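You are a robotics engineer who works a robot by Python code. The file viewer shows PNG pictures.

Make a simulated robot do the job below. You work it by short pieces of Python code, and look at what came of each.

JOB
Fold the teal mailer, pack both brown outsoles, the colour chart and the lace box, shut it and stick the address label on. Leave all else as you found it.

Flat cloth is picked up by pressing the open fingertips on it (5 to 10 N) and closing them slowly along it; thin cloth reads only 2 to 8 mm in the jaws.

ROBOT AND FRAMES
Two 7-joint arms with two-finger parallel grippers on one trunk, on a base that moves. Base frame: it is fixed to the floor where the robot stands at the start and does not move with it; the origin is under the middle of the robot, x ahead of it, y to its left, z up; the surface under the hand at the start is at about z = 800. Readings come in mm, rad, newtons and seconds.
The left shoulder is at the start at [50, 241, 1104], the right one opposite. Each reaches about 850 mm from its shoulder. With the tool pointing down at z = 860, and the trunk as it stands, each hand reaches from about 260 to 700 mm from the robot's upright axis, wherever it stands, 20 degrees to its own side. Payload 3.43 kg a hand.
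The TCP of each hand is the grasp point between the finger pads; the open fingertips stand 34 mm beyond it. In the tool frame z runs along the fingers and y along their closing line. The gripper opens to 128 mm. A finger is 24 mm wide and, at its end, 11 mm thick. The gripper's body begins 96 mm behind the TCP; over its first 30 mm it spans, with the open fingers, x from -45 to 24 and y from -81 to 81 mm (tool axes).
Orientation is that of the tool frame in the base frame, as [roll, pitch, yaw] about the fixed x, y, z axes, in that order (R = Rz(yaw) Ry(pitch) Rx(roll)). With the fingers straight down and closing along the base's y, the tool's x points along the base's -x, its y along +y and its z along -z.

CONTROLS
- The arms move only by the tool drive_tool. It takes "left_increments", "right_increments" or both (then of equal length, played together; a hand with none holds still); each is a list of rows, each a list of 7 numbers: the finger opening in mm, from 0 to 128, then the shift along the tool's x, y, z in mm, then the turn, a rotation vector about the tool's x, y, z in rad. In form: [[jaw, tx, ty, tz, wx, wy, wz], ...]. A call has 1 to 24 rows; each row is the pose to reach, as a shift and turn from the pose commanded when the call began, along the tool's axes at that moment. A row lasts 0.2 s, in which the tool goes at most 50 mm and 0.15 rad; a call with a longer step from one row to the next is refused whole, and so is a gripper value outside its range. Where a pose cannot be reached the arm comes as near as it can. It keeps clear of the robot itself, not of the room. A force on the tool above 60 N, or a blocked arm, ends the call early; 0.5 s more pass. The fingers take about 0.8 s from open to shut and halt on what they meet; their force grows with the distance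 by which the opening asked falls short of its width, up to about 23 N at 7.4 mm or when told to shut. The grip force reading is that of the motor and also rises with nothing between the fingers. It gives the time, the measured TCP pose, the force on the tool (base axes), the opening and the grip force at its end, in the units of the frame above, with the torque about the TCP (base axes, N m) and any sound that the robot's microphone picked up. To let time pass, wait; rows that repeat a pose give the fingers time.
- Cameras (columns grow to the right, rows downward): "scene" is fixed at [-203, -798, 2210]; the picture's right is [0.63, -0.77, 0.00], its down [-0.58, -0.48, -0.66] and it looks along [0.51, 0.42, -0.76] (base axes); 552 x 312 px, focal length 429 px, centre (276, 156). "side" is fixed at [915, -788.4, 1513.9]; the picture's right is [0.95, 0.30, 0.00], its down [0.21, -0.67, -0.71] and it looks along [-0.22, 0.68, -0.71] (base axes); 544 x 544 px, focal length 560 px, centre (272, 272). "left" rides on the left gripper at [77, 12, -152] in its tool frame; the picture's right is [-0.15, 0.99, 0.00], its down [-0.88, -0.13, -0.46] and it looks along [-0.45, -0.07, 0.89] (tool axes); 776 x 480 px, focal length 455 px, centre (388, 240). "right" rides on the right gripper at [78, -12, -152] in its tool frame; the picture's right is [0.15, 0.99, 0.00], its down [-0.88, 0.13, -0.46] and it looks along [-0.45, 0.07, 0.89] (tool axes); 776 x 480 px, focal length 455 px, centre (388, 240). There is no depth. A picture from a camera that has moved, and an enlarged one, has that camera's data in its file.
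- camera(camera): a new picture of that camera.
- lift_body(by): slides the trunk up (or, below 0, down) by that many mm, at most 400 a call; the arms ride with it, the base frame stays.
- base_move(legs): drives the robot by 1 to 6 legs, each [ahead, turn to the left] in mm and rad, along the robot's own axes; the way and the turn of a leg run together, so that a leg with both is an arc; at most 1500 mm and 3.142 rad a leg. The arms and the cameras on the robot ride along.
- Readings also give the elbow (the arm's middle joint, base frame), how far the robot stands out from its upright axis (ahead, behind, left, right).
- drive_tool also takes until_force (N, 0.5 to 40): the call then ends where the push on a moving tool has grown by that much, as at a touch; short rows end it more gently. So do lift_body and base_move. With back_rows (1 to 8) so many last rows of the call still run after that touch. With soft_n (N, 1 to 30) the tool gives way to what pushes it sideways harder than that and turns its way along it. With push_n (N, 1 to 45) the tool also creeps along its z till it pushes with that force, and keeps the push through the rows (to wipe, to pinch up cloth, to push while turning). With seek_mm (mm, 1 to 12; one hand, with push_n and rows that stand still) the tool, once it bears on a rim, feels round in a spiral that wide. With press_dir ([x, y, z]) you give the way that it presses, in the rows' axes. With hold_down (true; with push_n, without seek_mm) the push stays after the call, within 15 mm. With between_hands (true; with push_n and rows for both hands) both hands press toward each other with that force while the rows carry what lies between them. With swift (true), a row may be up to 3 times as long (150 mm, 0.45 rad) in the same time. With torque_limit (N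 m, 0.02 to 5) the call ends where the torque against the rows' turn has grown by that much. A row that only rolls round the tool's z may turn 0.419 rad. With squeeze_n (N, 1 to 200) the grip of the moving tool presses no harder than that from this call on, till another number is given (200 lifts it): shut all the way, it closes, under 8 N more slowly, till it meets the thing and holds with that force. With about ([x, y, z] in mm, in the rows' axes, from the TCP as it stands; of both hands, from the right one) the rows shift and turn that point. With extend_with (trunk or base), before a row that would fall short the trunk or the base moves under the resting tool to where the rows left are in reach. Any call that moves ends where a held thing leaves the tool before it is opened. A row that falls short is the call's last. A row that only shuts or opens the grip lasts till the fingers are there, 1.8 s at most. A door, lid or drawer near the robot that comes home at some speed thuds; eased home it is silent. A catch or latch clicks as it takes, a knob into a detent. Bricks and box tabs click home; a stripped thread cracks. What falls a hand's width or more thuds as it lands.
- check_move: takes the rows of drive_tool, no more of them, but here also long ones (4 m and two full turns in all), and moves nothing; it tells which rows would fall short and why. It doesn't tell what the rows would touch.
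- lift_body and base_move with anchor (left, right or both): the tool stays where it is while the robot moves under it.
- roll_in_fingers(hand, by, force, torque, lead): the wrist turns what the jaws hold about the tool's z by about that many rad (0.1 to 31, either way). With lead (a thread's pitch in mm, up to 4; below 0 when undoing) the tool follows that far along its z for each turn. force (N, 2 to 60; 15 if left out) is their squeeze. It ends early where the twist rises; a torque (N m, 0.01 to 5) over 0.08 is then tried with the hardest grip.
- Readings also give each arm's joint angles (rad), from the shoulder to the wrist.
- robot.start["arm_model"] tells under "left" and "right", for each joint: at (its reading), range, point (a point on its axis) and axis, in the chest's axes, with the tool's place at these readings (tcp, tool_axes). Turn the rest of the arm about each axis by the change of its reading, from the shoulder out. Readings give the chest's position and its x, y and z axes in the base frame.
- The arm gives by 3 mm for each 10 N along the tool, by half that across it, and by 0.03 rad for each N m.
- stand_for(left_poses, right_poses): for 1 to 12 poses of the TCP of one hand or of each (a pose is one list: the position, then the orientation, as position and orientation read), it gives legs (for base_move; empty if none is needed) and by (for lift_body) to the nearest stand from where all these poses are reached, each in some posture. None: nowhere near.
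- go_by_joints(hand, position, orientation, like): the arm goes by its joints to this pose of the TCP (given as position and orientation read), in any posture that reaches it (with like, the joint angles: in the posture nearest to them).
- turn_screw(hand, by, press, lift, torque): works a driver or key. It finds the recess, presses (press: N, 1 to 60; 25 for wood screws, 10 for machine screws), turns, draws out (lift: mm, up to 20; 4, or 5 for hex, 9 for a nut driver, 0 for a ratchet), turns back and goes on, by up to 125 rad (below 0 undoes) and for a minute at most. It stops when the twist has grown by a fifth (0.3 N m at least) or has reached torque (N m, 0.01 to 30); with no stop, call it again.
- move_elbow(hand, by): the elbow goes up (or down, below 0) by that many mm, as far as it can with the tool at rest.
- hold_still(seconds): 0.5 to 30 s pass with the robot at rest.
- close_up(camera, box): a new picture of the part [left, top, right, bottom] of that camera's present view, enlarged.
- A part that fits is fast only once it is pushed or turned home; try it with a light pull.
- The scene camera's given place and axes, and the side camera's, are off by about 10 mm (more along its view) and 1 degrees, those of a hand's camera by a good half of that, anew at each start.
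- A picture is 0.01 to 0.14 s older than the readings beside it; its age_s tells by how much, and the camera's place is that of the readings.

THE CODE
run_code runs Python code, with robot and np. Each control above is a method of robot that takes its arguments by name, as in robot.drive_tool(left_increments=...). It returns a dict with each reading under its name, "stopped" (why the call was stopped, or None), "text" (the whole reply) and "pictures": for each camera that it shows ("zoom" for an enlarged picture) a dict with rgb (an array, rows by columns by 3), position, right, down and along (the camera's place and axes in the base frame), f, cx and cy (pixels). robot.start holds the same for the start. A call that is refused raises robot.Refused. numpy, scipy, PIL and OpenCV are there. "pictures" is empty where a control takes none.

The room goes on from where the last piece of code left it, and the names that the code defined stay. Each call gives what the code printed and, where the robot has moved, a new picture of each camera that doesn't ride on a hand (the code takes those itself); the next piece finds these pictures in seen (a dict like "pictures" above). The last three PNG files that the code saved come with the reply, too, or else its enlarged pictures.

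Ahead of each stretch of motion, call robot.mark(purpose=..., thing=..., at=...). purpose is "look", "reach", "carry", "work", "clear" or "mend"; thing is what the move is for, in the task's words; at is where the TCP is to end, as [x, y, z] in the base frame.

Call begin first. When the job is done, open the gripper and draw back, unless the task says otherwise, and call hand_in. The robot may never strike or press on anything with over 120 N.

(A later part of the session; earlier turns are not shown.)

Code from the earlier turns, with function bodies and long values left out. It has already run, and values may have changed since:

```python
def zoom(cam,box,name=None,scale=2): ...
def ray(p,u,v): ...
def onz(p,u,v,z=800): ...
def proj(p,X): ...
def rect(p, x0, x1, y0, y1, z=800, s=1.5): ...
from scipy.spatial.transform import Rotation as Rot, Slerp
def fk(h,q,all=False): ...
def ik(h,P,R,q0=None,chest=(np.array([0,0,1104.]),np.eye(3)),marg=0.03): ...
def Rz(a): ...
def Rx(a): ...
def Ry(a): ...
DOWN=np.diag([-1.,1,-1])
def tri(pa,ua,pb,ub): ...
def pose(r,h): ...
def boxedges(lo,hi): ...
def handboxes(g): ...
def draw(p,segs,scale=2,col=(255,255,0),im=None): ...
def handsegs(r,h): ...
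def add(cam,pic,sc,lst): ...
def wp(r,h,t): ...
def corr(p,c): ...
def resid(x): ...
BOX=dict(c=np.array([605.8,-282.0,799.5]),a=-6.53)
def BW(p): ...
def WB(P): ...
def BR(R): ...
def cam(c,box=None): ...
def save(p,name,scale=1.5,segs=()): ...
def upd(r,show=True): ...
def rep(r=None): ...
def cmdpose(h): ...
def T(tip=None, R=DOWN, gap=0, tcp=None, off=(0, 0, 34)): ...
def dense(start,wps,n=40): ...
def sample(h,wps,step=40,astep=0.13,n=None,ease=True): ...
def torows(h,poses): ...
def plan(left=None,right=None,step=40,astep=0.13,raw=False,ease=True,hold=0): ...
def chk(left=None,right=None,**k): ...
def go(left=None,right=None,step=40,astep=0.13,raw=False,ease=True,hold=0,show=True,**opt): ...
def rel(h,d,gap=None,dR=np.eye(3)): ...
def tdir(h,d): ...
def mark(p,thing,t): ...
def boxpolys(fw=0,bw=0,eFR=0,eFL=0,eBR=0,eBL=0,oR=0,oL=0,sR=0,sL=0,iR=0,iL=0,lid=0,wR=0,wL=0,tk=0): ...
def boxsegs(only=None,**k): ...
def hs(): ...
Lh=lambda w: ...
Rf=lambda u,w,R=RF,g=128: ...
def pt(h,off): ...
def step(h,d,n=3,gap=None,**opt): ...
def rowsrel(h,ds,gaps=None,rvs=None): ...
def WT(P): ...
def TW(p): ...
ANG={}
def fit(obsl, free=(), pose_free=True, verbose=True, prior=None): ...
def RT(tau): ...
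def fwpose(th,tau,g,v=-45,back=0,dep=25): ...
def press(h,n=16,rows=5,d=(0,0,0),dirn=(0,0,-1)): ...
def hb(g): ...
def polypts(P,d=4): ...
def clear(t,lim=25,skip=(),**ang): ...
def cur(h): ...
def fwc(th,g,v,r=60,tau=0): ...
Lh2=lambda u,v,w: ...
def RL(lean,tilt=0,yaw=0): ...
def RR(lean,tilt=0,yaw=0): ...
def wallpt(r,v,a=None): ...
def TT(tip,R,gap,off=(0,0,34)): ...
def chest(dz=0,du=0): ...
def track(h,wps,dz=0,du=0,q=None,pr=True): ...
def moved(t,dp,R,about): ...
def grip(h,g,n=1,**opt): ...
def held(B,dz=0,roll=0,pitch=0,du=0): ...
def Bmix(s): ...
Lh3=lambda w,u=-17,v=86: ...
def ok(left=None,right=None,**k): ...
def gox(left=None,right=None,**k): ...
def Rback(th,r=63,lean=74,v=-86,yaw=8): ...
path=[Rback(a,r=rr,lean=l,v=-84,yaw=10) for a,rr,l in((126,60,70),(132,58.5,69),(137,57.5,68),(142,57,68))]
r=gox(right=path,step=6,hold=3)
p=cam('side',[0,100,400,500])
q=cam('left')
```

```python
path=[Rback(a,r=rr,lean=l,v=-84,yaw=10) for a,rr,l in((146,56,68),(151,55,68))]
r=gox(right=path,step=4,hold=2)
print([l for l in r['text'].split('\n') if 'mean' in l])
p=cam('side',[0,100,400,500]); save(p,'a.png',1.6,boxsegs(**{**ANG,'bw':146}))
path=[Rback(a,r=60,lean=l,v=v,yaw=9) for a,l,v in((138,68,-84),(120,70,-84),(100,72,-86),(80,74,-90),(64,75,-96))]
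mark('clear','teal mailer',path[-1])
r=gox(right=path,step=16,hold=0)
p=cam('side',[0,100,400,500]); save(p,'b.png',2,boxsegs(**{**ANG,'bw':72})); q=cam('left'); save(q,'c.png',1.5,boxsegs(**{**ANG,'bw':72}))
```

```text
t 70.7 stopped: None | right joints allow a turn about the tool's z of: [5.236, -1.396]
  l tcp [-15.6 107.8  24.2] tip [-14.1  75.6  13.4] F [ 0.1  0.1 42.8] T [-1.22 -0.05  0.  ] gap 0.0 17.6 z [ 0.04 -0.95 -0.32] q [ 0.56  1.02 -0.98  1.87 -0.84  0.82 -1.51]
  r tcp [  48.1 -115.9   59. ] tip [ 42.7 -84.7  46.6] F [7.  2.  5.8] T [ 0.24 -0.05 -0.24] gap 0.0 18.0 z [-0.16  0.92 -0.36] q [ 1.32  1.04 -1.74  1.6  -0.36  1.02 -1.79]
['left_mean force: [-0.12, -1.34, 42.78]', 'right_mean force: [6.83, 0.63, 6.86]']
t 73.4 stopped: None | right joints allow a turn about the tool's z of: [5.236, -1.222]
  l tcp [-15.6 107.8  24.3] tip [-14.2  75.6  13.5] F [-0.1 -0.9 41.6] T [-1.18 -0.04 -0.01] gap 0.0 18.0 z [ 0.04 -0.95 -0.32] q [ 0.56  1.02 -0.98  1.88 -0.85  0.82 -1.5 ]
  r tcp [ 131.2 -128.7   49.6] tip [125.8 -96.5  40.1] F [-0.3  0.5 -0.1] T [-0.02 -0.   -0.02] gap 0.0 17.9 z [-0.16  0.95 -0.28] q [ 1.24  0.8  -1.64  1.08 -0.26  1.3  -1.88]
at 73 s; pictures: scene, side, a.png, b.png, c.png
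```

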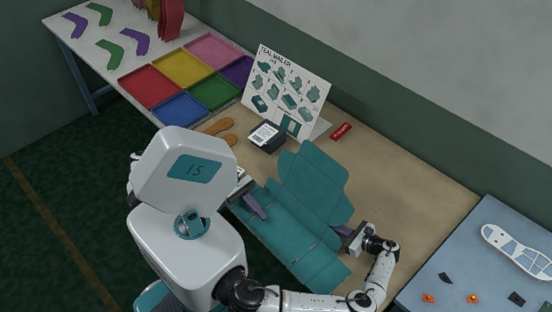

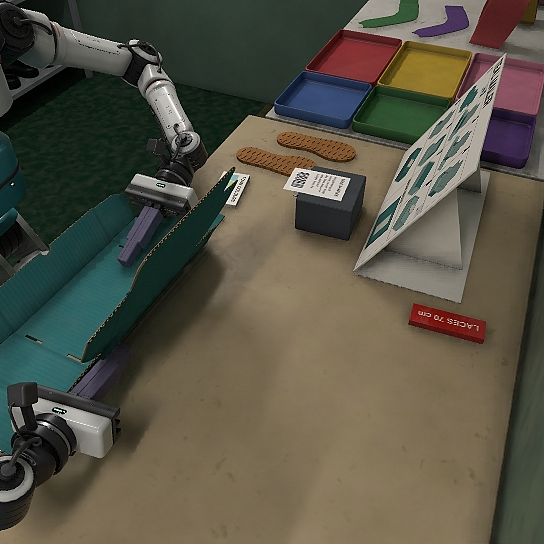

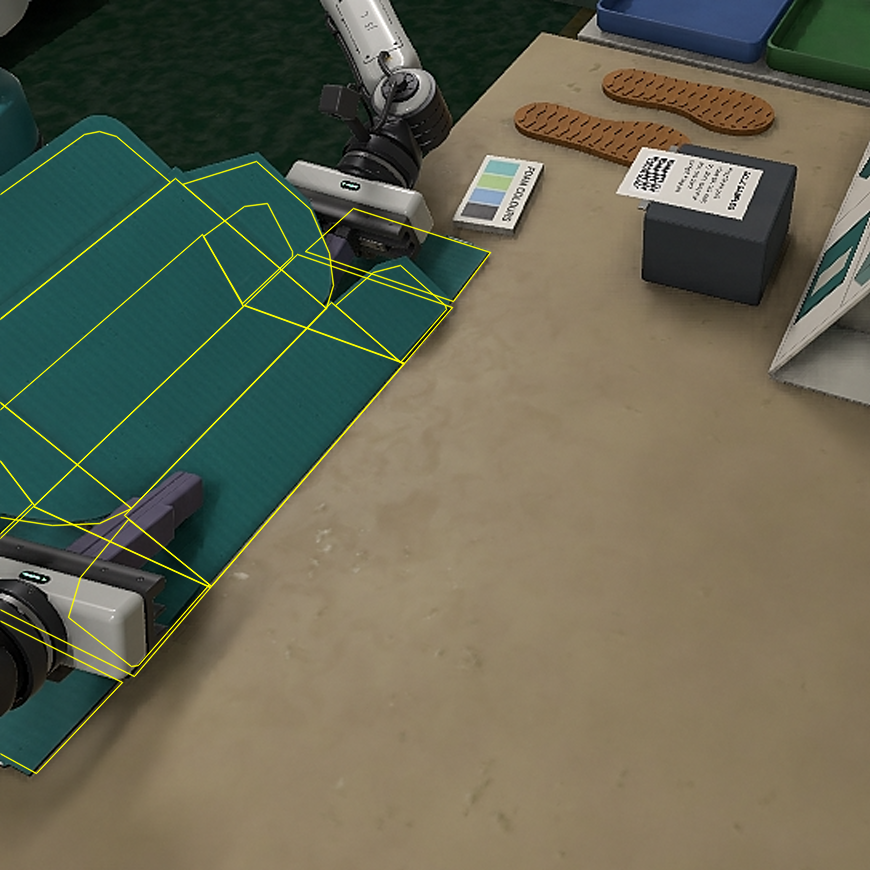

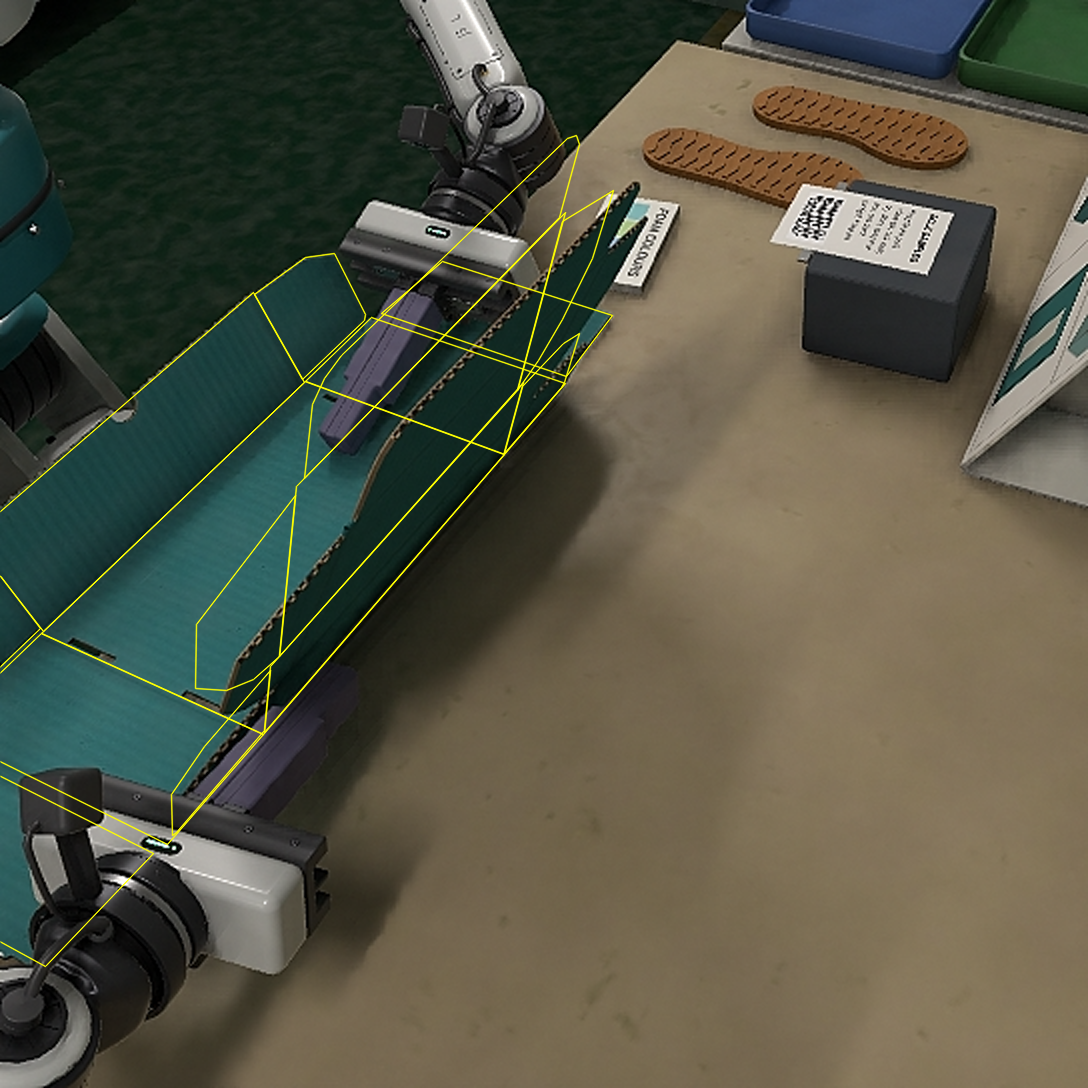

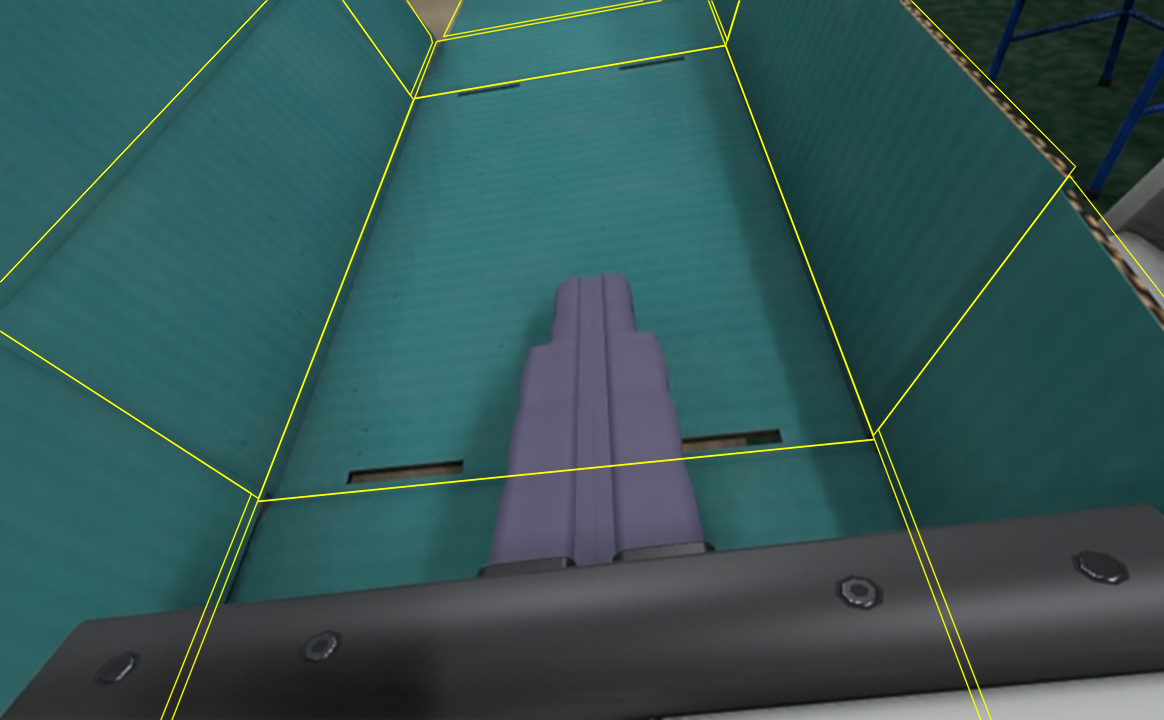

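```python
ANG['bw']=65; ANG['fw']=72
fit([(p,2,[((641,219),'wL',4),((238,659),'wR',4),((225,709),'wR',3),((334,253),'eFL',3),((306,257),'eFL',4),((253,293),'front',2)])],free=['bw','fw'],pose_free=False)
def earpose(side,fb,phi,rho,w,lean,yaw=0,thw=72,extra=0):
    # side -1 right/+1 left ; fb +1 back/-1 front ; fingertip pushing the ear's outer face
    t=np.radians(thw); f=np.radians(phi)
    tt=np.array([fb*np.cos(t),0,np.sin(t)]); n=np.array([-fb*np.sin(t),0,np.cos(t)]); o=np.array([0,side,0.])
    d=np.cos(f)*o+np.sin(f)*n; nn=np.sin(f)*o-np.cos(f)*n
    h=(w-1.5-rho*d[2])/tt[2]
    e=np.array([fb*82.5,side*124.8,1.5])+h*tt+rho*d
    R=RR(lean,0,yaw) if side<0 else RL(lean,0,-yaw)
    cs=np.array([[x,y,0] for x in(-12,12) for y in(-11,11)],float)
    return T(e+nn*(1.5+extra-np.min((cs@R.T)@nn)),R,0)
PB=[earpose(-1,1,0,56,26,72,5,65,extra=6)]+[earpose(-1,1,ph,56,w,l,y,th) for ph,w,l,y,th in((10,26,72,4,75),(30,28,71,2,78),(50,33,70,0,76),(70,38,69,-3,73),(90,42,68,-5,70),(110,42,68,-8,67),(125,41,68,-10,64),(138,40,68,-10,62))]
PF=[earpose(-1,-1,0,56,26,70,-8,72,extra=6)]+[earpose(-1,-1,ph,56,w,l,y,th) for ph,w,l,y,th in((10,26,70,-7,80),(30,28,69,-5,83),(50,32,68,-3,81),(70,36,68,0,78),(90,40,68,2,76),(110,40,68,4,73),(125,39,68,5,70),(138,38,68,6,68))]
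for t,ph in zip(PB,(0,10,30,50,70,90,110,125,138)): print(ph,WB(t[0]+34*t[1][:,2]).round(0),clear(t,8,eBR=ph)[:3])
for t,ph in zip(PF,(0,10,30,50,70,90,110,125,138)): print(ph,WB(t[0]+34*t[1][:,2]).round(0),clear(t,8,eFR=ph,eBR=73)[:3])
chk(right=[T([124,-150,32],RR(73,0,7))]+PB)
```

```text
box [ 446.55 -251.94  800.  ] -8.76 table frame [-161.64   11.75    0.  ] -2.23 {'fw': 71.4, 'bw': 65.3} res 4.3 1.46
0 [ 114. -181.   16.] [(6.5, 'eBR', 'f2')]
10 [  94. -183.   22.] [(-2.2, 'eBR', 'f2'), (6.4, 'eBR', 'f1')]
30 [  72. -181.   25.] [(-0.9, 'eBR', 'f2'), (4.9, 'eBR', 'f1')]
50 [  54. -171.   31.] [(-0.2, 'eBR', 'f2'), (5.2, 'eBR', 'f1')]
70 [  42. -154.   37.] [(1.2, 'eBR', 'f2'), (4.4, 'eBR', 'f1')]
90 [  38. -132.   42.] [(1.8, 'eBR', 'f2'), (2.6, 'eBR', 'f1')]
110 [  41. -112.   43.] [(2.1, 'eBR', 'f1'), (3.9, 'eBR', 'f2')]
125 [ 47. -98.  43.] [(1.2, 'eBR', 'f1'), (5.1, 'eBR', 'f2')]
138 [ 55. -88.  43.] [(0.6, 'eBR', 'f1'), (6.7, 'eBR', 'f2')]
0 [-111. -181.   19.] [(7.2, 'eFR', 'f1')]
10 [ -91. -183.   23.] [(-1.7, 'eFR', 'f1'), (7.1, 'eFR', 'f2')]
30 [ -70. -180.   27.] [(-1.1, 'eFR', 'f1'), (4.8, 'eFR', 'f2')]
50 [ -52. -171.   31.] [(-0.5, 'eFR', 'f1'), (5.2, 'eFR', 'f2')]
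70 [ -39. -154.   35.] [(1.6, 'eFR', 'f1'), (4.2, 'eFR', 'f2')]
90 [ -34. -131.   40.] [(1.6, 'eFR', 'f1'), (1.9, 'eFR', 'f2')]
110 [ -37. -113.   41.] [(1.9, 'eFR', 'f2'), (4.7, 'eFR', 'f1')]
125 [-43. -99.  41.] [(1.0, 'eFR', 'f2'), (6.2, 'eFR', 'f1')]
138 [-51. -89.  40.] [(-0.0, 'eFR', 'f2'), (6.7, 'eFR', 'f1')]
8 rows: every row is in reach
at 73 s; pictures: scene, side
```

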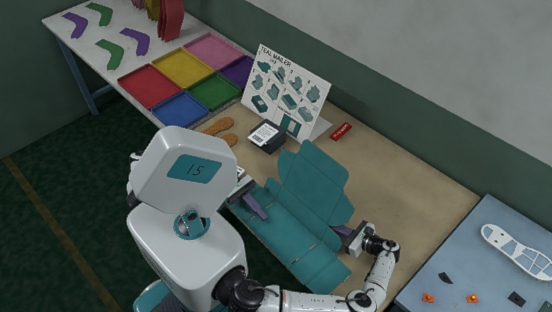

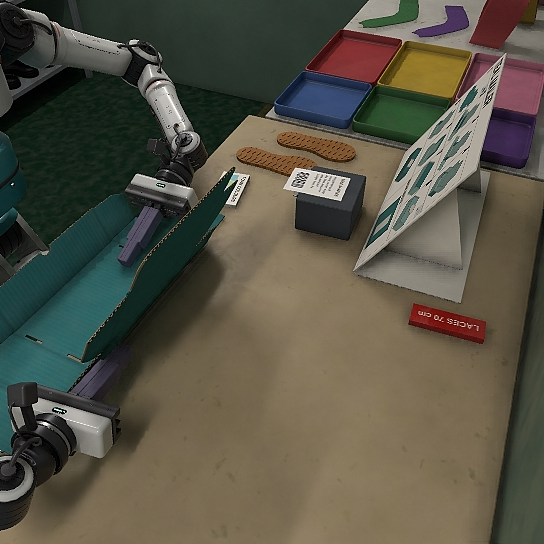

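```python
def minw(t,w):
    z=WB(t[0]+34*t[1][:,2])[2]; return (t[0]+np.array([0,0,max(0,w-z)]),t[1],t[2])
PB[0]=T([117,-181,24],RR(72,0,5)); PB=[minw(t,24) for t in PB]
path=[T([124,-150,32],RR(73,0,7))]+PB
mark('work','teal mailer',path[-1])
r=gox(right=path,step=16,hold=2)
print([l for l in r['text'].split('\n') if 'mean' in l])
q2=cam('right'); save(q2,'b.png',1.5,boxsegs(['eBR','back','base'],**{**ANG,'eBR':138,'bw':62})); q=cam('left'); save(q,'c.png',1.5)
```

```text
t 77.3 stopped: None | right joints allow a turn about the tool's z of: [5.236, -1.571]
  l tcp [-15.1 108.   24.2] tip [-13.6  75.8  13.5] F [-0.9  0.2 44.3] T [-1.26 -0.03 -0.01] gap 0.0 18.4 z [ 0.04 -0.95 -0.32] q [ 0.55  1.01 -0.98  1.87 -0.84  0.82 -1.51]
  r tcp [  47.3 -119.6   57.2] tip [ 52.9 -88.5  44.6] F [-0.2 -0.7  0.3] T [-0.01  0.08  0.03] gap 0.0 17.9 z [ 0.16  0.92 -0.37] q [ 1.24  1.24 -1.72  1.9  -0.36  0.57 -1.72]
['left_mean force: [-1.03, -0.28, 43.97]', 'right_mean force: [-0.6, -0.89, -0.04]']
at 77 s; pictures: scene, side, b.png, c.png
```

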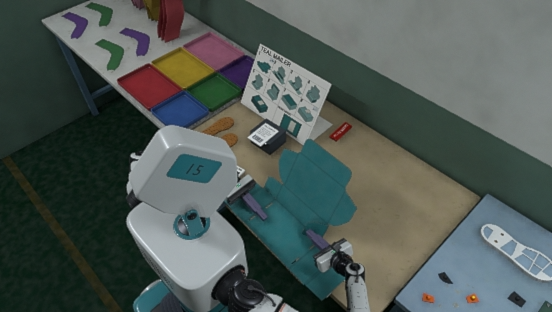

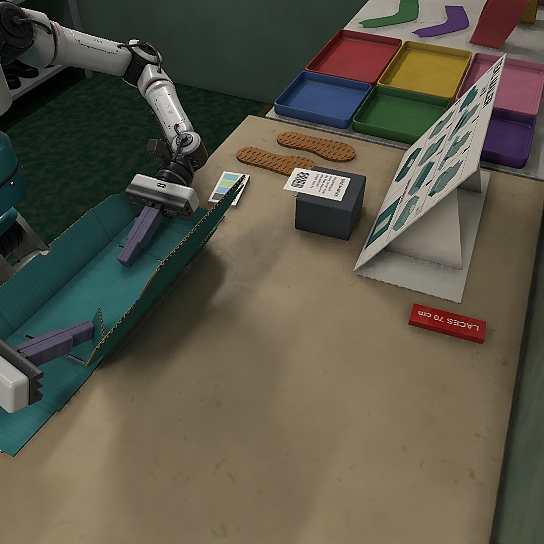

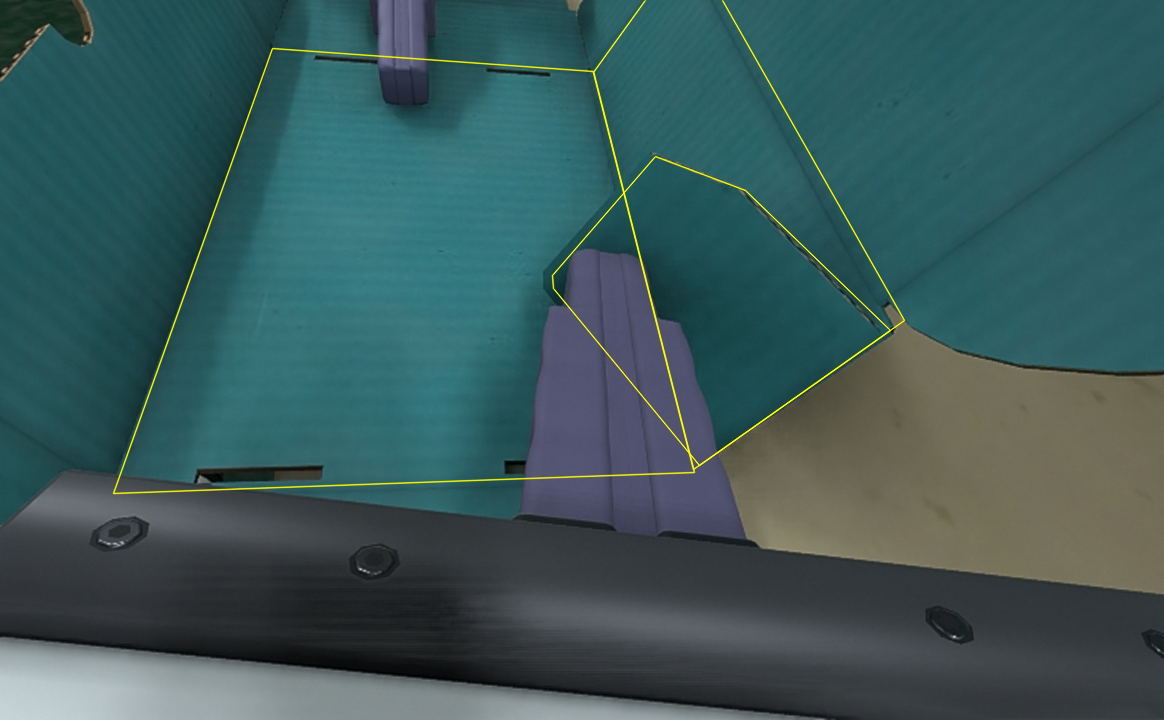

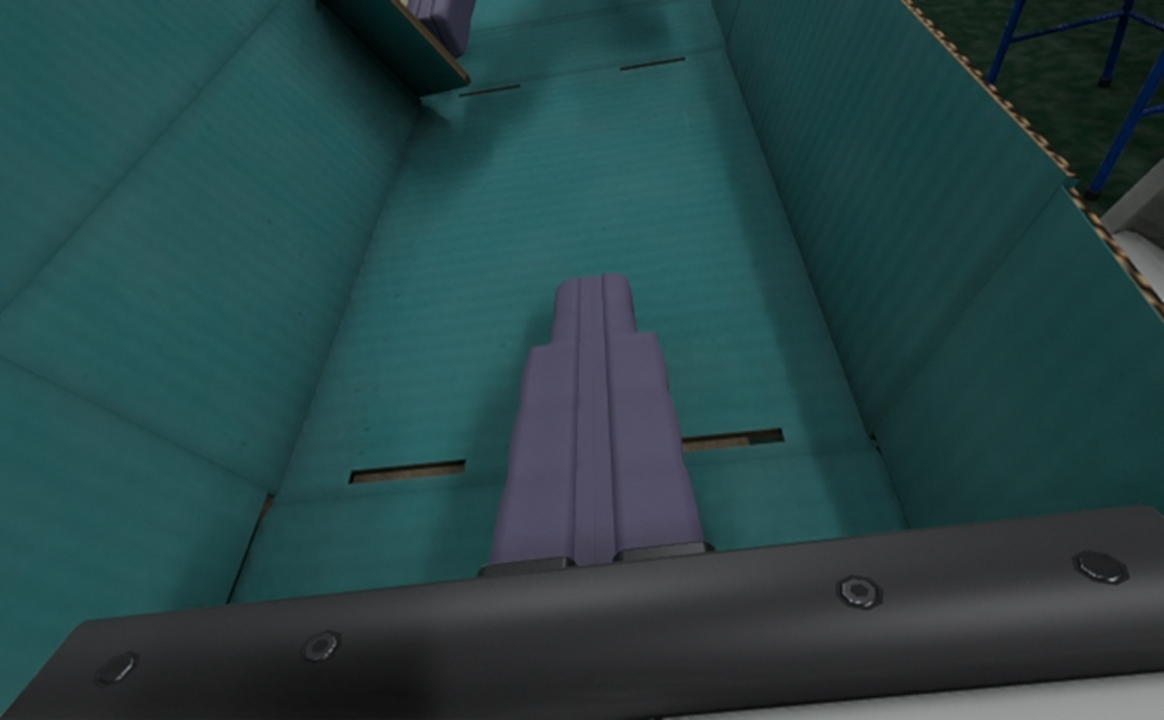

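```python
t=earpose(-1,1,152,56,40,68,-10,61)
r=gox(right=[earpose(-1,1,145,56,40,68,-10,61),t],step=8,hold=0)
ANG['eBR']=78
out=[earpose(-1,1,125,56,41,68,-10,64),earpose(-1,1,95,56,42,68,-8,66),T([25,-165,40],RR(69,0,-8)),T([-30,-215,32],RR(70,0,-8)),T([-85,-222,26],RR(70,0,-8)),T([-114,-214,24],RR(70,0,-8)),T([-114,-182,24],RR(70,0,-8))]
mark('reach','teal mailer',out[-1])
r=gox(right=out,step=28)
PF2=[minw(t,24) for t in PF[1:]]+[earpose(-1,-1,150,56,38,68,8,66)]
mark('work','teal mailer',PF2[-1])
r=gox(right=PF2,step=16)
q2=cam('right'); save(q2,'b.png',1.5,boxsegs(['eBR','eFR','front','back','base'],**{**ANG,'eFR':148,'fw':66})); q=cam('left'); save(q,'c.png',1.5)
```

```text
t 78.1 stopped: None | right joints allow a turn about the tool's z of: [5.236, -1.571]
  l tcp [-15.1 108.   24.2] tip [-13.6  75.8  13.5] F [-0.6  0.2 43.4] T [-1.23 -0.02 -0.04] gap 0.0 18.4 z [ 0.04 -0.95 -0.32] q [ 0.55  1.01 -0.98  1.87 -0.84  0.82 -1.51]
  r tcp [  59.8 -110.8   55.8] tip [ 65.3 -79.8  43.1] F [-1.4 -0.4  0.1] T [-0.    0.01  0.  ] gap 0.0 18.5 z [ 0.16  0.91 -0.37] q [ 1.26  1.19 -1.72  1.86 -0.38  0.57 -1.68]
t 81.0 stopped: None | right joints allow a turn about the tool's z of: [5.411, -0.873]
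  l tcp [-15.  108.   24.2] tip [-13.6  75.8  13.5] F [-1.2 -0.4 43.7] T [-1.24 -0.04  0.01] gap 0.0 17.6 z [ 0.04 -0.95 -0.32] q [ 0.55  1.01 -0.98  1.87 -0.84  0.82 -1.51]
  r tcp [-117.7 -215.6   37.1] tip [-113.3 -184.    25.3] F [-0.   0.3 -0.3] T [-0.01  0.01  0.02] gap 0.0 18.0 z [ 0.13  0.93 -0.35] q [ 0.97  1.74 -1.78  2.15 -0.21  0.79 -2.22]
t 83.9 stopped: None | right joints allow a turn about the tool's z of: [5.061, -1.396]
  l tcp [-15.  107.9  24.2] tip [-13.5  75.7  13.5] F [-0.8  0.3 43.9] T [-1.26 -0.03  0.  ] gap 0.0 17.8 z [ 0.04 -0.95 -0.32] q [ 0.55  1.01 -0.98  1.87 -0.84  0.82 -1.51]
  r tcp [ -56.5 -113.1   56.5] tip [-60.8 -81.7  44. ] F [ 0.3 -1.3 -0.2] T [-0.03  0.02 -0.04] gap 0.0 18.0 z [-0.13  0.92 -0.37] q [ 1.2   1.31 -1.72  2.03 -0.47  0.79 -1.78]
at 84 s; pictures: scene, side, b.png, c.png
```

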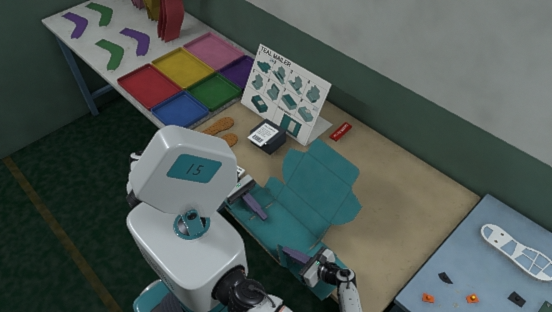

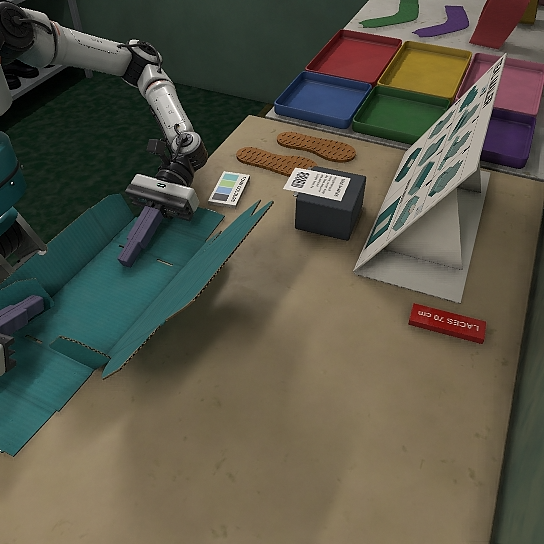

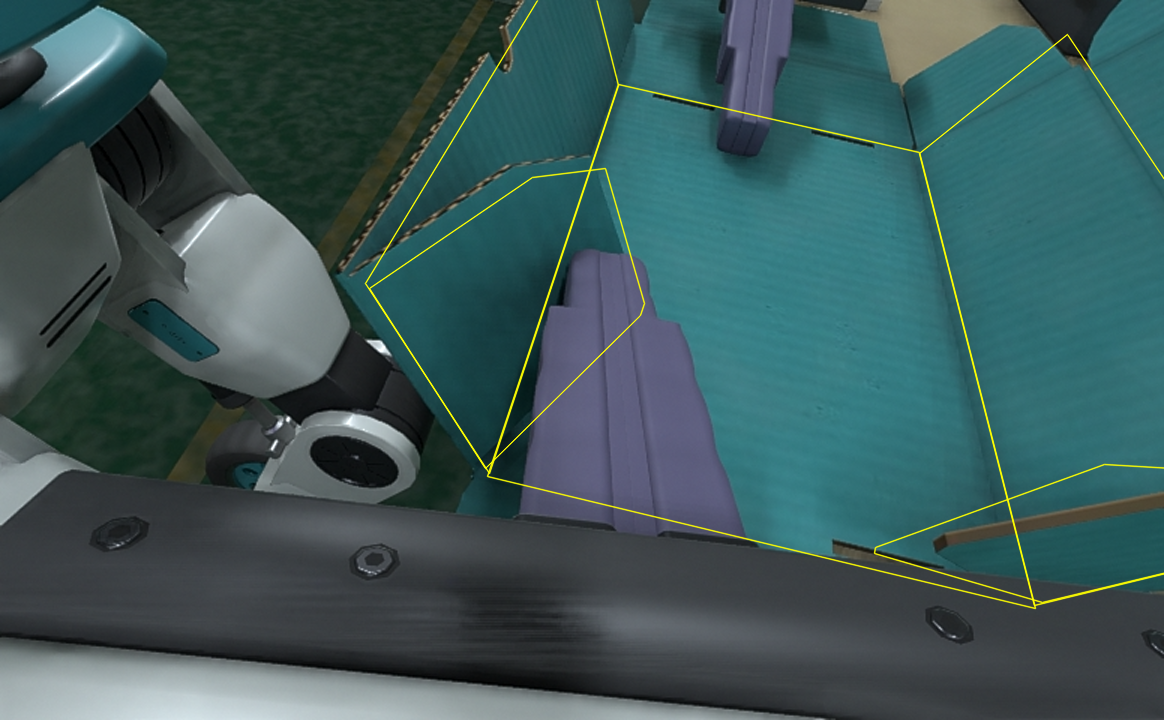

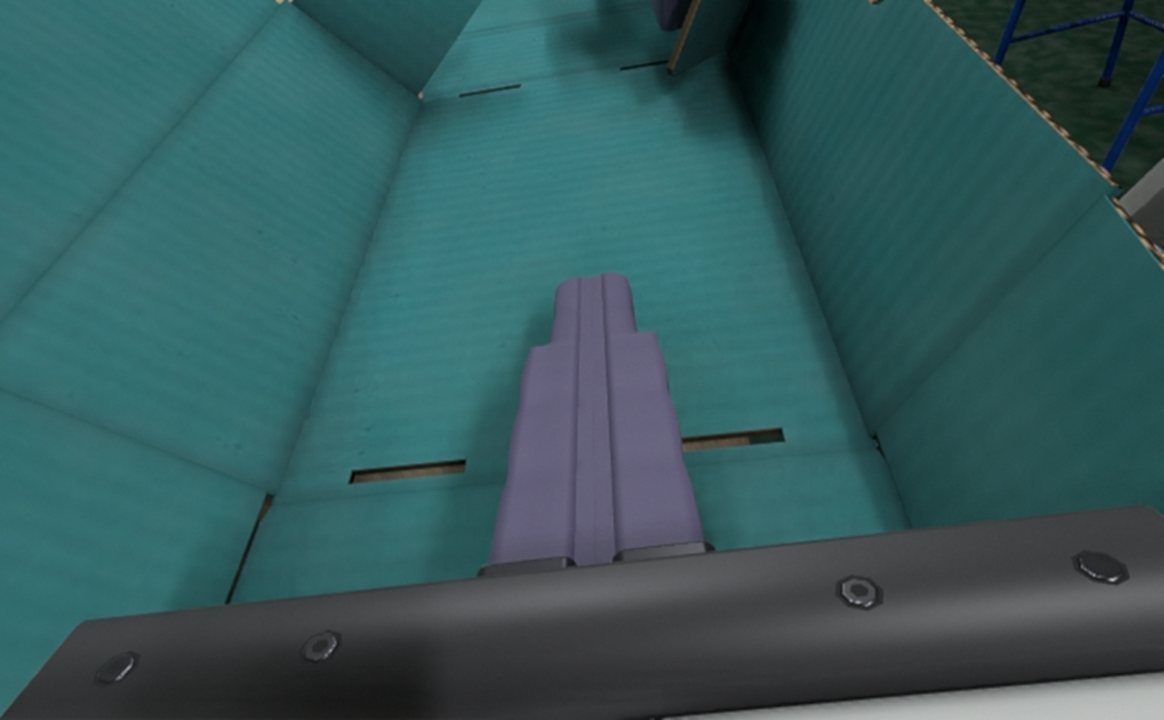

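```python
ANG.update(bw=53,fw=65,eFR=76,eBR=76)
def RS(s,lean,yaw=0):  # jaws close across the side wall, camera toward the lid; s=-1 right, +1 left
    return Rz(yaw)@Rx(-s*lean)@Rz(180)@DOWN
def sidept(s,x,z,u): return np.array([u,s*(126-x),z])   # x inward from the side crease
def e2(a): a=np.radians(a); return np.array([-np.cos(a),np.sin(a)])
def forkpose(s,th,lean,g,u=-58,dep=45,back=0):
    q_=np.array([0,1.5])+162.5*e2(th)+(1.5+back)*e2(th-90)
    return T(sidept(s,*q_,u),RS(s,lean),g,off=(0,-s*g/2,34-dep))
def clamppose(s,th,psi,g=0,u=-58,dep=45,a=86.):
    q_=np.array([0,1.5])+a*e2(th)+(162.5-a)*e2(th+psi)
    return T(sidept(s,*q_,u),RS(s,90-th-psi),g,off=(0,0,34-dep))
for v in(-290,-230,230,290): print(v,[round(float(u),1) for u in np.arange(-100,0,.25) if abs(WT(BW([u,v,0]))[0]+206.5)<.15][:1])
f0=forkpose(-1,0,50,54,back=4)
def shift(t,d,g=None): return (t[0]+Rz(BOX['a'])@np.array(d,float),t[1],t[2] if g is None else g)
out=[earpose(-1,-1,125,56,39,68,5,70),earpose(-1,-1,95,56,40,68,2,72),T([-28,-168,42],RR(67),0),T([-35,-235,45],Slerp([0,1],Rot.from_matrix([RR(66),RS(-1,52)]))(.45).as_matrix(),20),shift(f0,[0,-62,35],54),shift(f0,[0,-45,2]),f0]
lift=[forkpose(-1,th,50,g) for th,g in((3,54),(10,54),(17,50),(24,42),(30,32),(35,22),(39,13))]
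brk=[clamppose(-1,40,0),clamppose(-1,38,25),clamppose(-1,34,50),clamppose(-1,28,80)]
chk(right=out); chk(right=out+lift+brk)
pl=plan(right=out); print([(i,clear(t,6)[:2]) for i,t in enumerate(pl['right']) if clear(t,6)])
def lowest(t):
    o={}
    for k,(lo,hi) in hb(t[2]).items():
        C=np.array([WT(t[0]+t[1]@np.array([x,y,z])) for x in(lo[0],hi[0]) for y in(lo[1],hi[1]) for z in(lo[2],hi[2])])
        d=max(C[:,2].min(),-206.5-C[:,0].max())
        if d<15: o[k]=round(float(d),1)
    return o
print([(i,lowest(t)) for i,t in enumerate(pl['right']) if lowest(t)])
q_=track('right',out[-1:]+lift[-1:]+brk)
```

```text
-290 [-33.5]
-230 [-36.0]
230 [-54.0]
290 [-56.2]
18 rows: every row is in reach
30 rows: every row is in reach
[(0, [(-7.3, 'eFR', 'r1'), (-6.6, 'eFR', 'r2')]), (1, [(-5.3, 'eFR', 'f1'), (-3.8, 'eFR', 'f2')])]
[(10, {'f1': 12.1}), (11, {'f1': 7.2}), (12, {'f1': 2.6}), (13, {'f1': 2.6}), (14, {'f1': 10.7}), (15, {'f1': 13.0, 'r1': 11.1}), (16, {'f1': 11.7, 'f2': 10.1, 'r1': 9.8}), (17, {'f1': 11.0, 'f2': 9.4, 'r1': 9.1})]
   r err 0.0 q [ 1.16  1.61 -1.67  1.98 -0.75  0.94 -0.11] elbow [-488. -521.  299.]
   r err 0.0 q [ 1.29  1.69 -1.49  2.13 -0.78  1.07  0.19] elbow [-508. -521.  309.]
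   r err 0.0 q [ 1.28  1.69 -1.49  2.12 -0.78  1.07  0.18] elbow [-509. -521.  309.]
   r err 0.0 q [ 1.45  1.51 -1.38  2.3  -1.2   1.29  0.81] elbow [-455. -518.  303.]
   r err 0.0 q [ 1.6   1.16 -1.42  2.35 -1.4   1.59  1.25] elbow [-354. -485.  311.]
   r err 0.0 q [ 1.68  0.71 -1.6   2.25 -1.47  1.87  1.59] elbow [-249. -394.  331.]
at 84 s; pictures: scene, side
```

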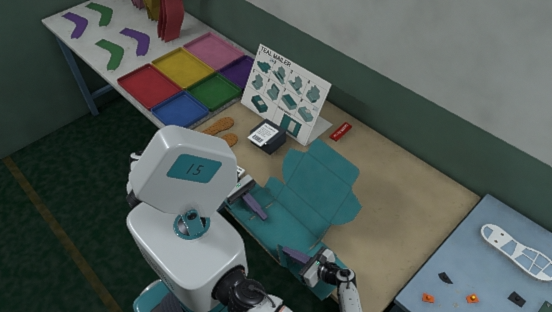

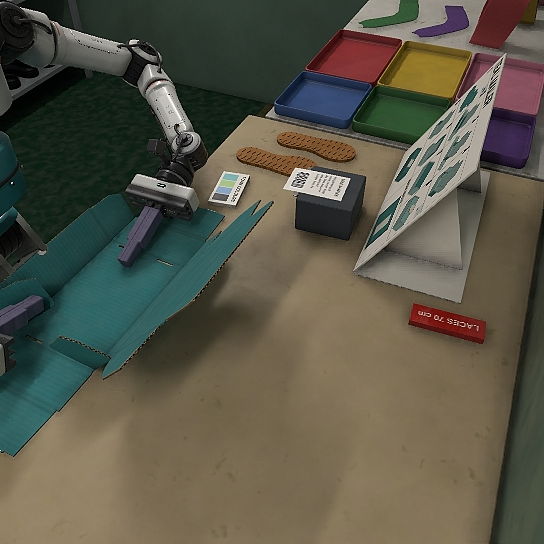

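```python
out=[earpose(-1,-1,125,56,39,68,5,70),earpose(-1,-1,95,56,40,68,2,72),T([-28,-168,42],RR(67),0),T([-52,-245,55],Slerp([0,1],Rot.from_matrix([RR(66),RS(-1,52)]))(.45).as_matrix(),20),shift(f0,[-5,-64,38],54),shift(f0,[-3,-45,2]),f0]
pl=plan(right=out); print([(i,clear(t,6)[:2]) for i,t in enumerate(pl['right']) if clear(t,6)]); print([(i,lowest(t)) for i,t in enumerate(pl['right']) if lowest(t)])
mark('reach','teal mailer',f0)
r=gox(right=out[:-1],step=32)
r=gox(right=[f0],step=15)
q2=cam('right'); save(q2,'b.png',1.5,boxsegs(**ANG)); q=cam('left'); save(q,'c.png',1.5,boxsegs(**ANG)); p=cam('side',[0,160,330,490]); save(p,'a.png',2,boxsegs(**ANG))
```

```text
[(0, [(-7.3, 'eFR', 'r1'), (-6.6, 'eFR', 'r2')]), (1, [(-5.3, 'eFR', 'f1'), (-3.5, 'eFR', 'f2')])]
[(11, {'f1': 13.2}), (12, {'f1': 7.6}), (13, {'f1': 10.6}), (15, {'r1': 14.7}), (16, {'f1': 12.9, 'f2': 11.2, 'r1': 11.0}), (17, {'f1': 11.0, 'f2': 9.4, 'r1': 9.1})]
t 88.9 stopped: None | right joints allow a turn about the tool's z of: [3.142, -2.793]
  l tcp [-15.  108.   24.2] tip [-13.6  75.8  13.5] F [ 0.1 -0.1 43.8] T [-1.3  -0.05 -0.04] gap 0.0 18.2 z [ 0.04 -0.95 -0.32] q [ 0.55  1.01 -0.98  1.87 -0.84  0.82 -1.51]
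  r tcp [ -60.4 -305.7    9.7] tip [ -60.5 -279.6  -12.1] F [-0.2 -0.1  0.4] T [-0.   -0.06  0.  ] gap 54.1 0.0 z [-0.01  0.77 -0.64] q [ 1.01  1.65 -1.52  1.86 -0.68  1.05 -0.24]
t 89.9 stopped: None | right joints allow a turn about the tool's z of: [2.967, -2.793]
  l tcp [-15.  108.   24.2] tip [-13.6  75.8  13.5] F [ 0.4 -0.2 44.6] T [-1.21 -0.07 -0.04] gap 0.0 18.2 z [ 0.04 -0.95 -0.32] q [ 0.55  1.01 -0.98  1.87 -0.84  0.82 -1.51]
  r tcp [ -58.3 -263.    12.1] tip [ -58.3 -237.1   -9.9] F [-0.5  0.5 -0.2] T [-0.03 -0.01 -0.07] gap 54.3 0.1 z [-0.    0.76 -0.65] q [ 1.    1.61 -1.5   1.98 -0.75  0.94 -0.09]
at 90 s; pictures: scene, side, b.png, c.png, a.png
```

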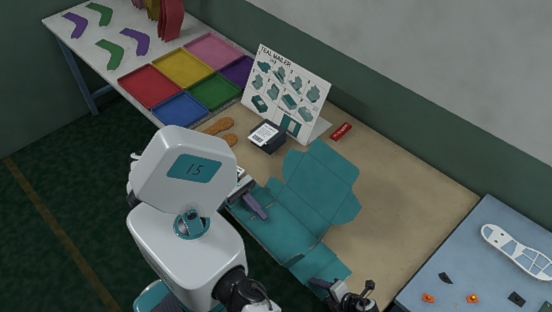

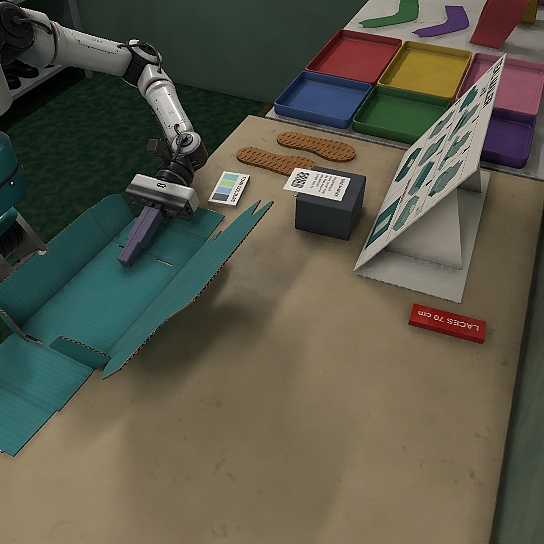

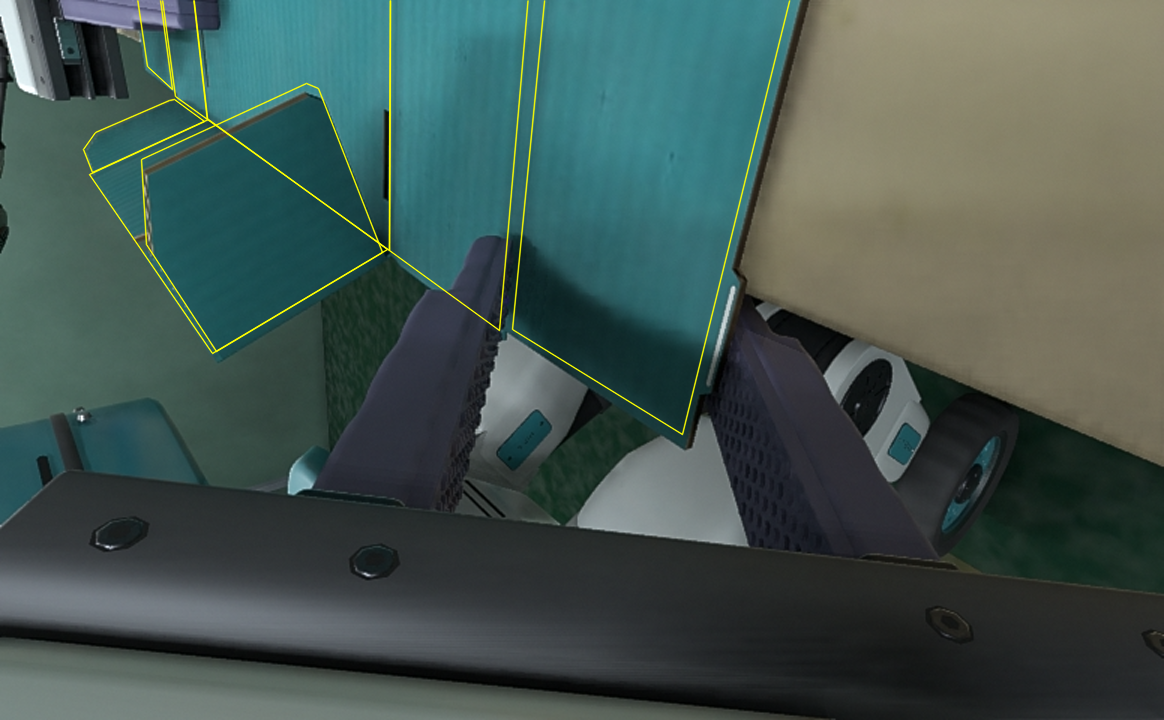

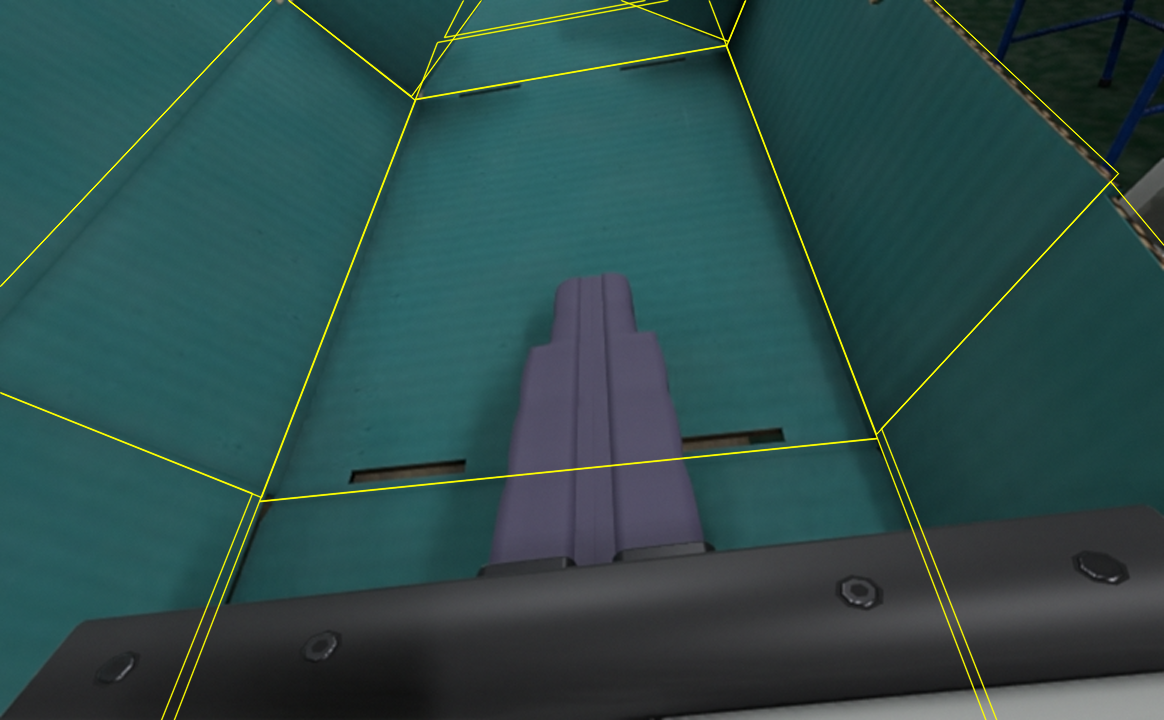

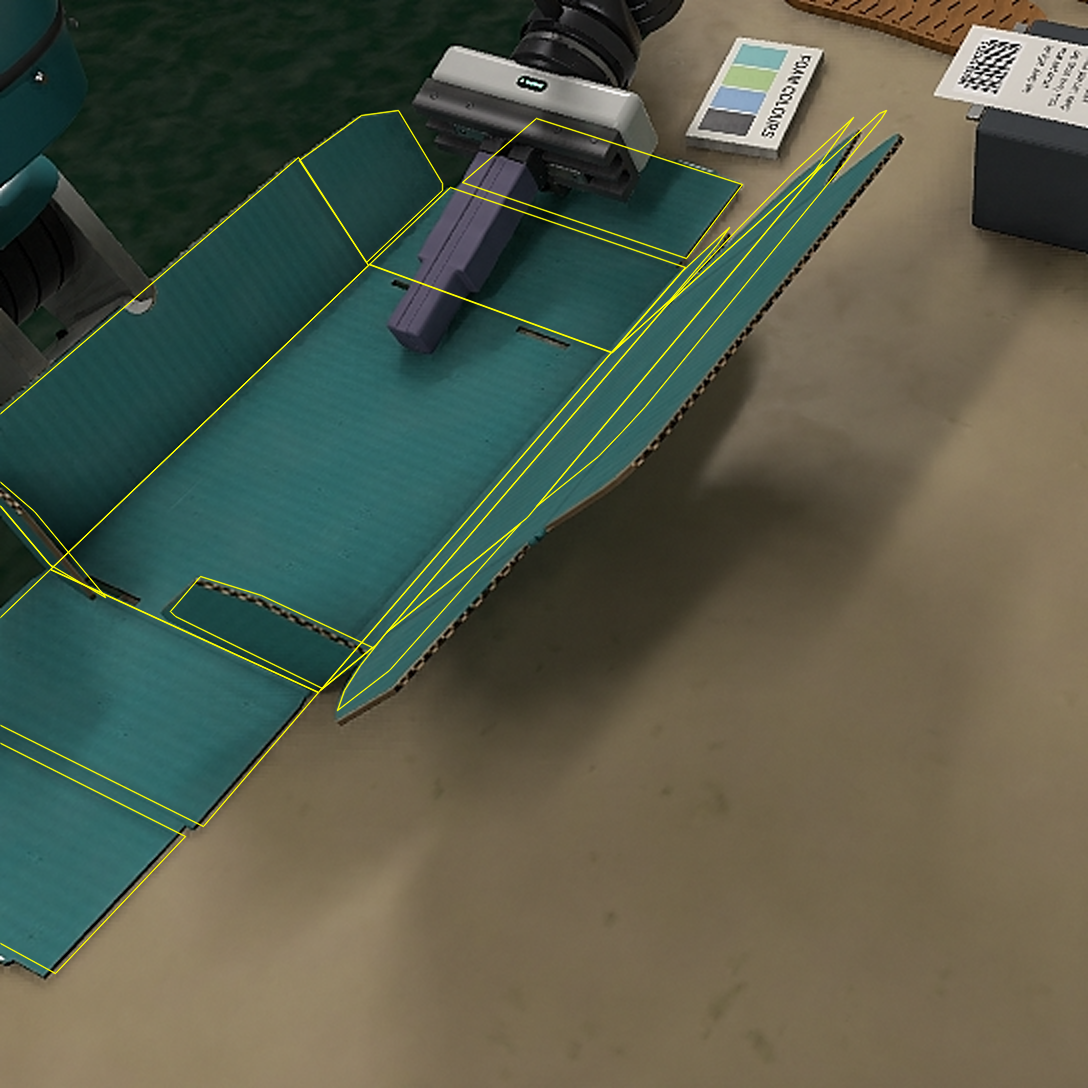

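```python
BOX['c']=BW([-1,-1.2,0]); ANG.update(bw=51,fw=65,eFR=74,eBR=74)
lift=[forkpose(-1,th,50,g) for th,g in((3,54),(10,54),(17,48),(24,38),(30,28),(35,19),(39,12))]
mark('work','teal mailer',clamppose(-1,36,42))
r=gox(right=lift,step=12)
r=go(right=[clamppose(-1,40,0)],raw=True)
r=gox(right=[clamppose(-1,39,12),clamppose(-1,38,26),clamppose(-1,36,42)],step=10,astep=.1,hold=2)
q2=cam('right'); save(q2,'b.png',1.5,boxsegs(['oR','iR'],**ANG,oR=36,iR=42)); p=cam('side',[0,160,330,490]); save(p,'a.png',2,boxsegs(['oR','iR','base'],**ANG,oR=36,iR=42))
```

```text
t 92.0 stopped: None | right joints allow a turn about the tool's z of: [2.793, -3.142]
  l tcp [-13.9 109.2  24.2] tip [-12.5  77.   13.5] F [-0.5  0.3 44. ] T [-1.23 -0.04  0.  ] gap 0.0 18.0 z [ 0.04 -0.95 -0.32] q [ 0.55  1.01 -0.99  1.87 -0.84  0.82 -1.52]
  r tcp [ -56.2 -241.4   97.8] tip [ -56.2 -215.4   75.9] F [ 0.6 -1.1 -1.8] T [-0.04  0.04  0.01] gap 12.1 0.8 z [-0.    0.77 -0.64] q [ 1.24  1.68 -1.45  2.12 -0.77  1.07  0.17]
t 92.7 stopped: None | right joints allow a turn about the tool's z of: [2.793, -3.142]
  l tcp [-13.9 109.1  24.2] tip [-12.4  76.9  13.5] F [-1.3  0.2 45. ] T [-1.25 -0.01 -0.05] gap 0.0 18.2 z [ 0.04 -0.95 -0.32] q [ 0.55  1.01 -0.99  1.87 -0.84  0.82 -1.52]
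  r tcp [ -57.7 -241.6   99.9] tip [ -57.6 -215.5   78.1] F [ 1.7 -0.6 -0.8] T [-0.12 -0.09  0.02] gap 2.7 22.9 z [ 0.01  0.77 -0.64] q [ 1.24  1.7  -1.45  2.12 -0.77  1.06  0.17]
t 94.9 stopped: None | right joints allow a turn about the tool's z of: [1.745, -4.014]
  l tcp [-13.9 109.   24.2] tip [-12.5  76.8  13.5] F [-0.6 -0.7 44.7] T [-1.28 -0.02  0.03] gap 0.0 18.5 z [ 0.04 -0.95 -0.32] q [ 0.55  1.01 -0.99  1.87 -0.84  0.82 -1.52]
  r tcp [ -59.4 -210.8  116.3] tip [ -59.3 -203.5   83.1] F [-0.5  1.3 -0.1] T [ 0.19 -0.08 -0.05] gap 2.7 23.6 z [ 0.01  0.22 -0.98] q [ 1.41  1.28 -1.23  2.35 -1.38  1.54  1.13]
at 95 s; pictures: scene, side, b.png, a.png
```

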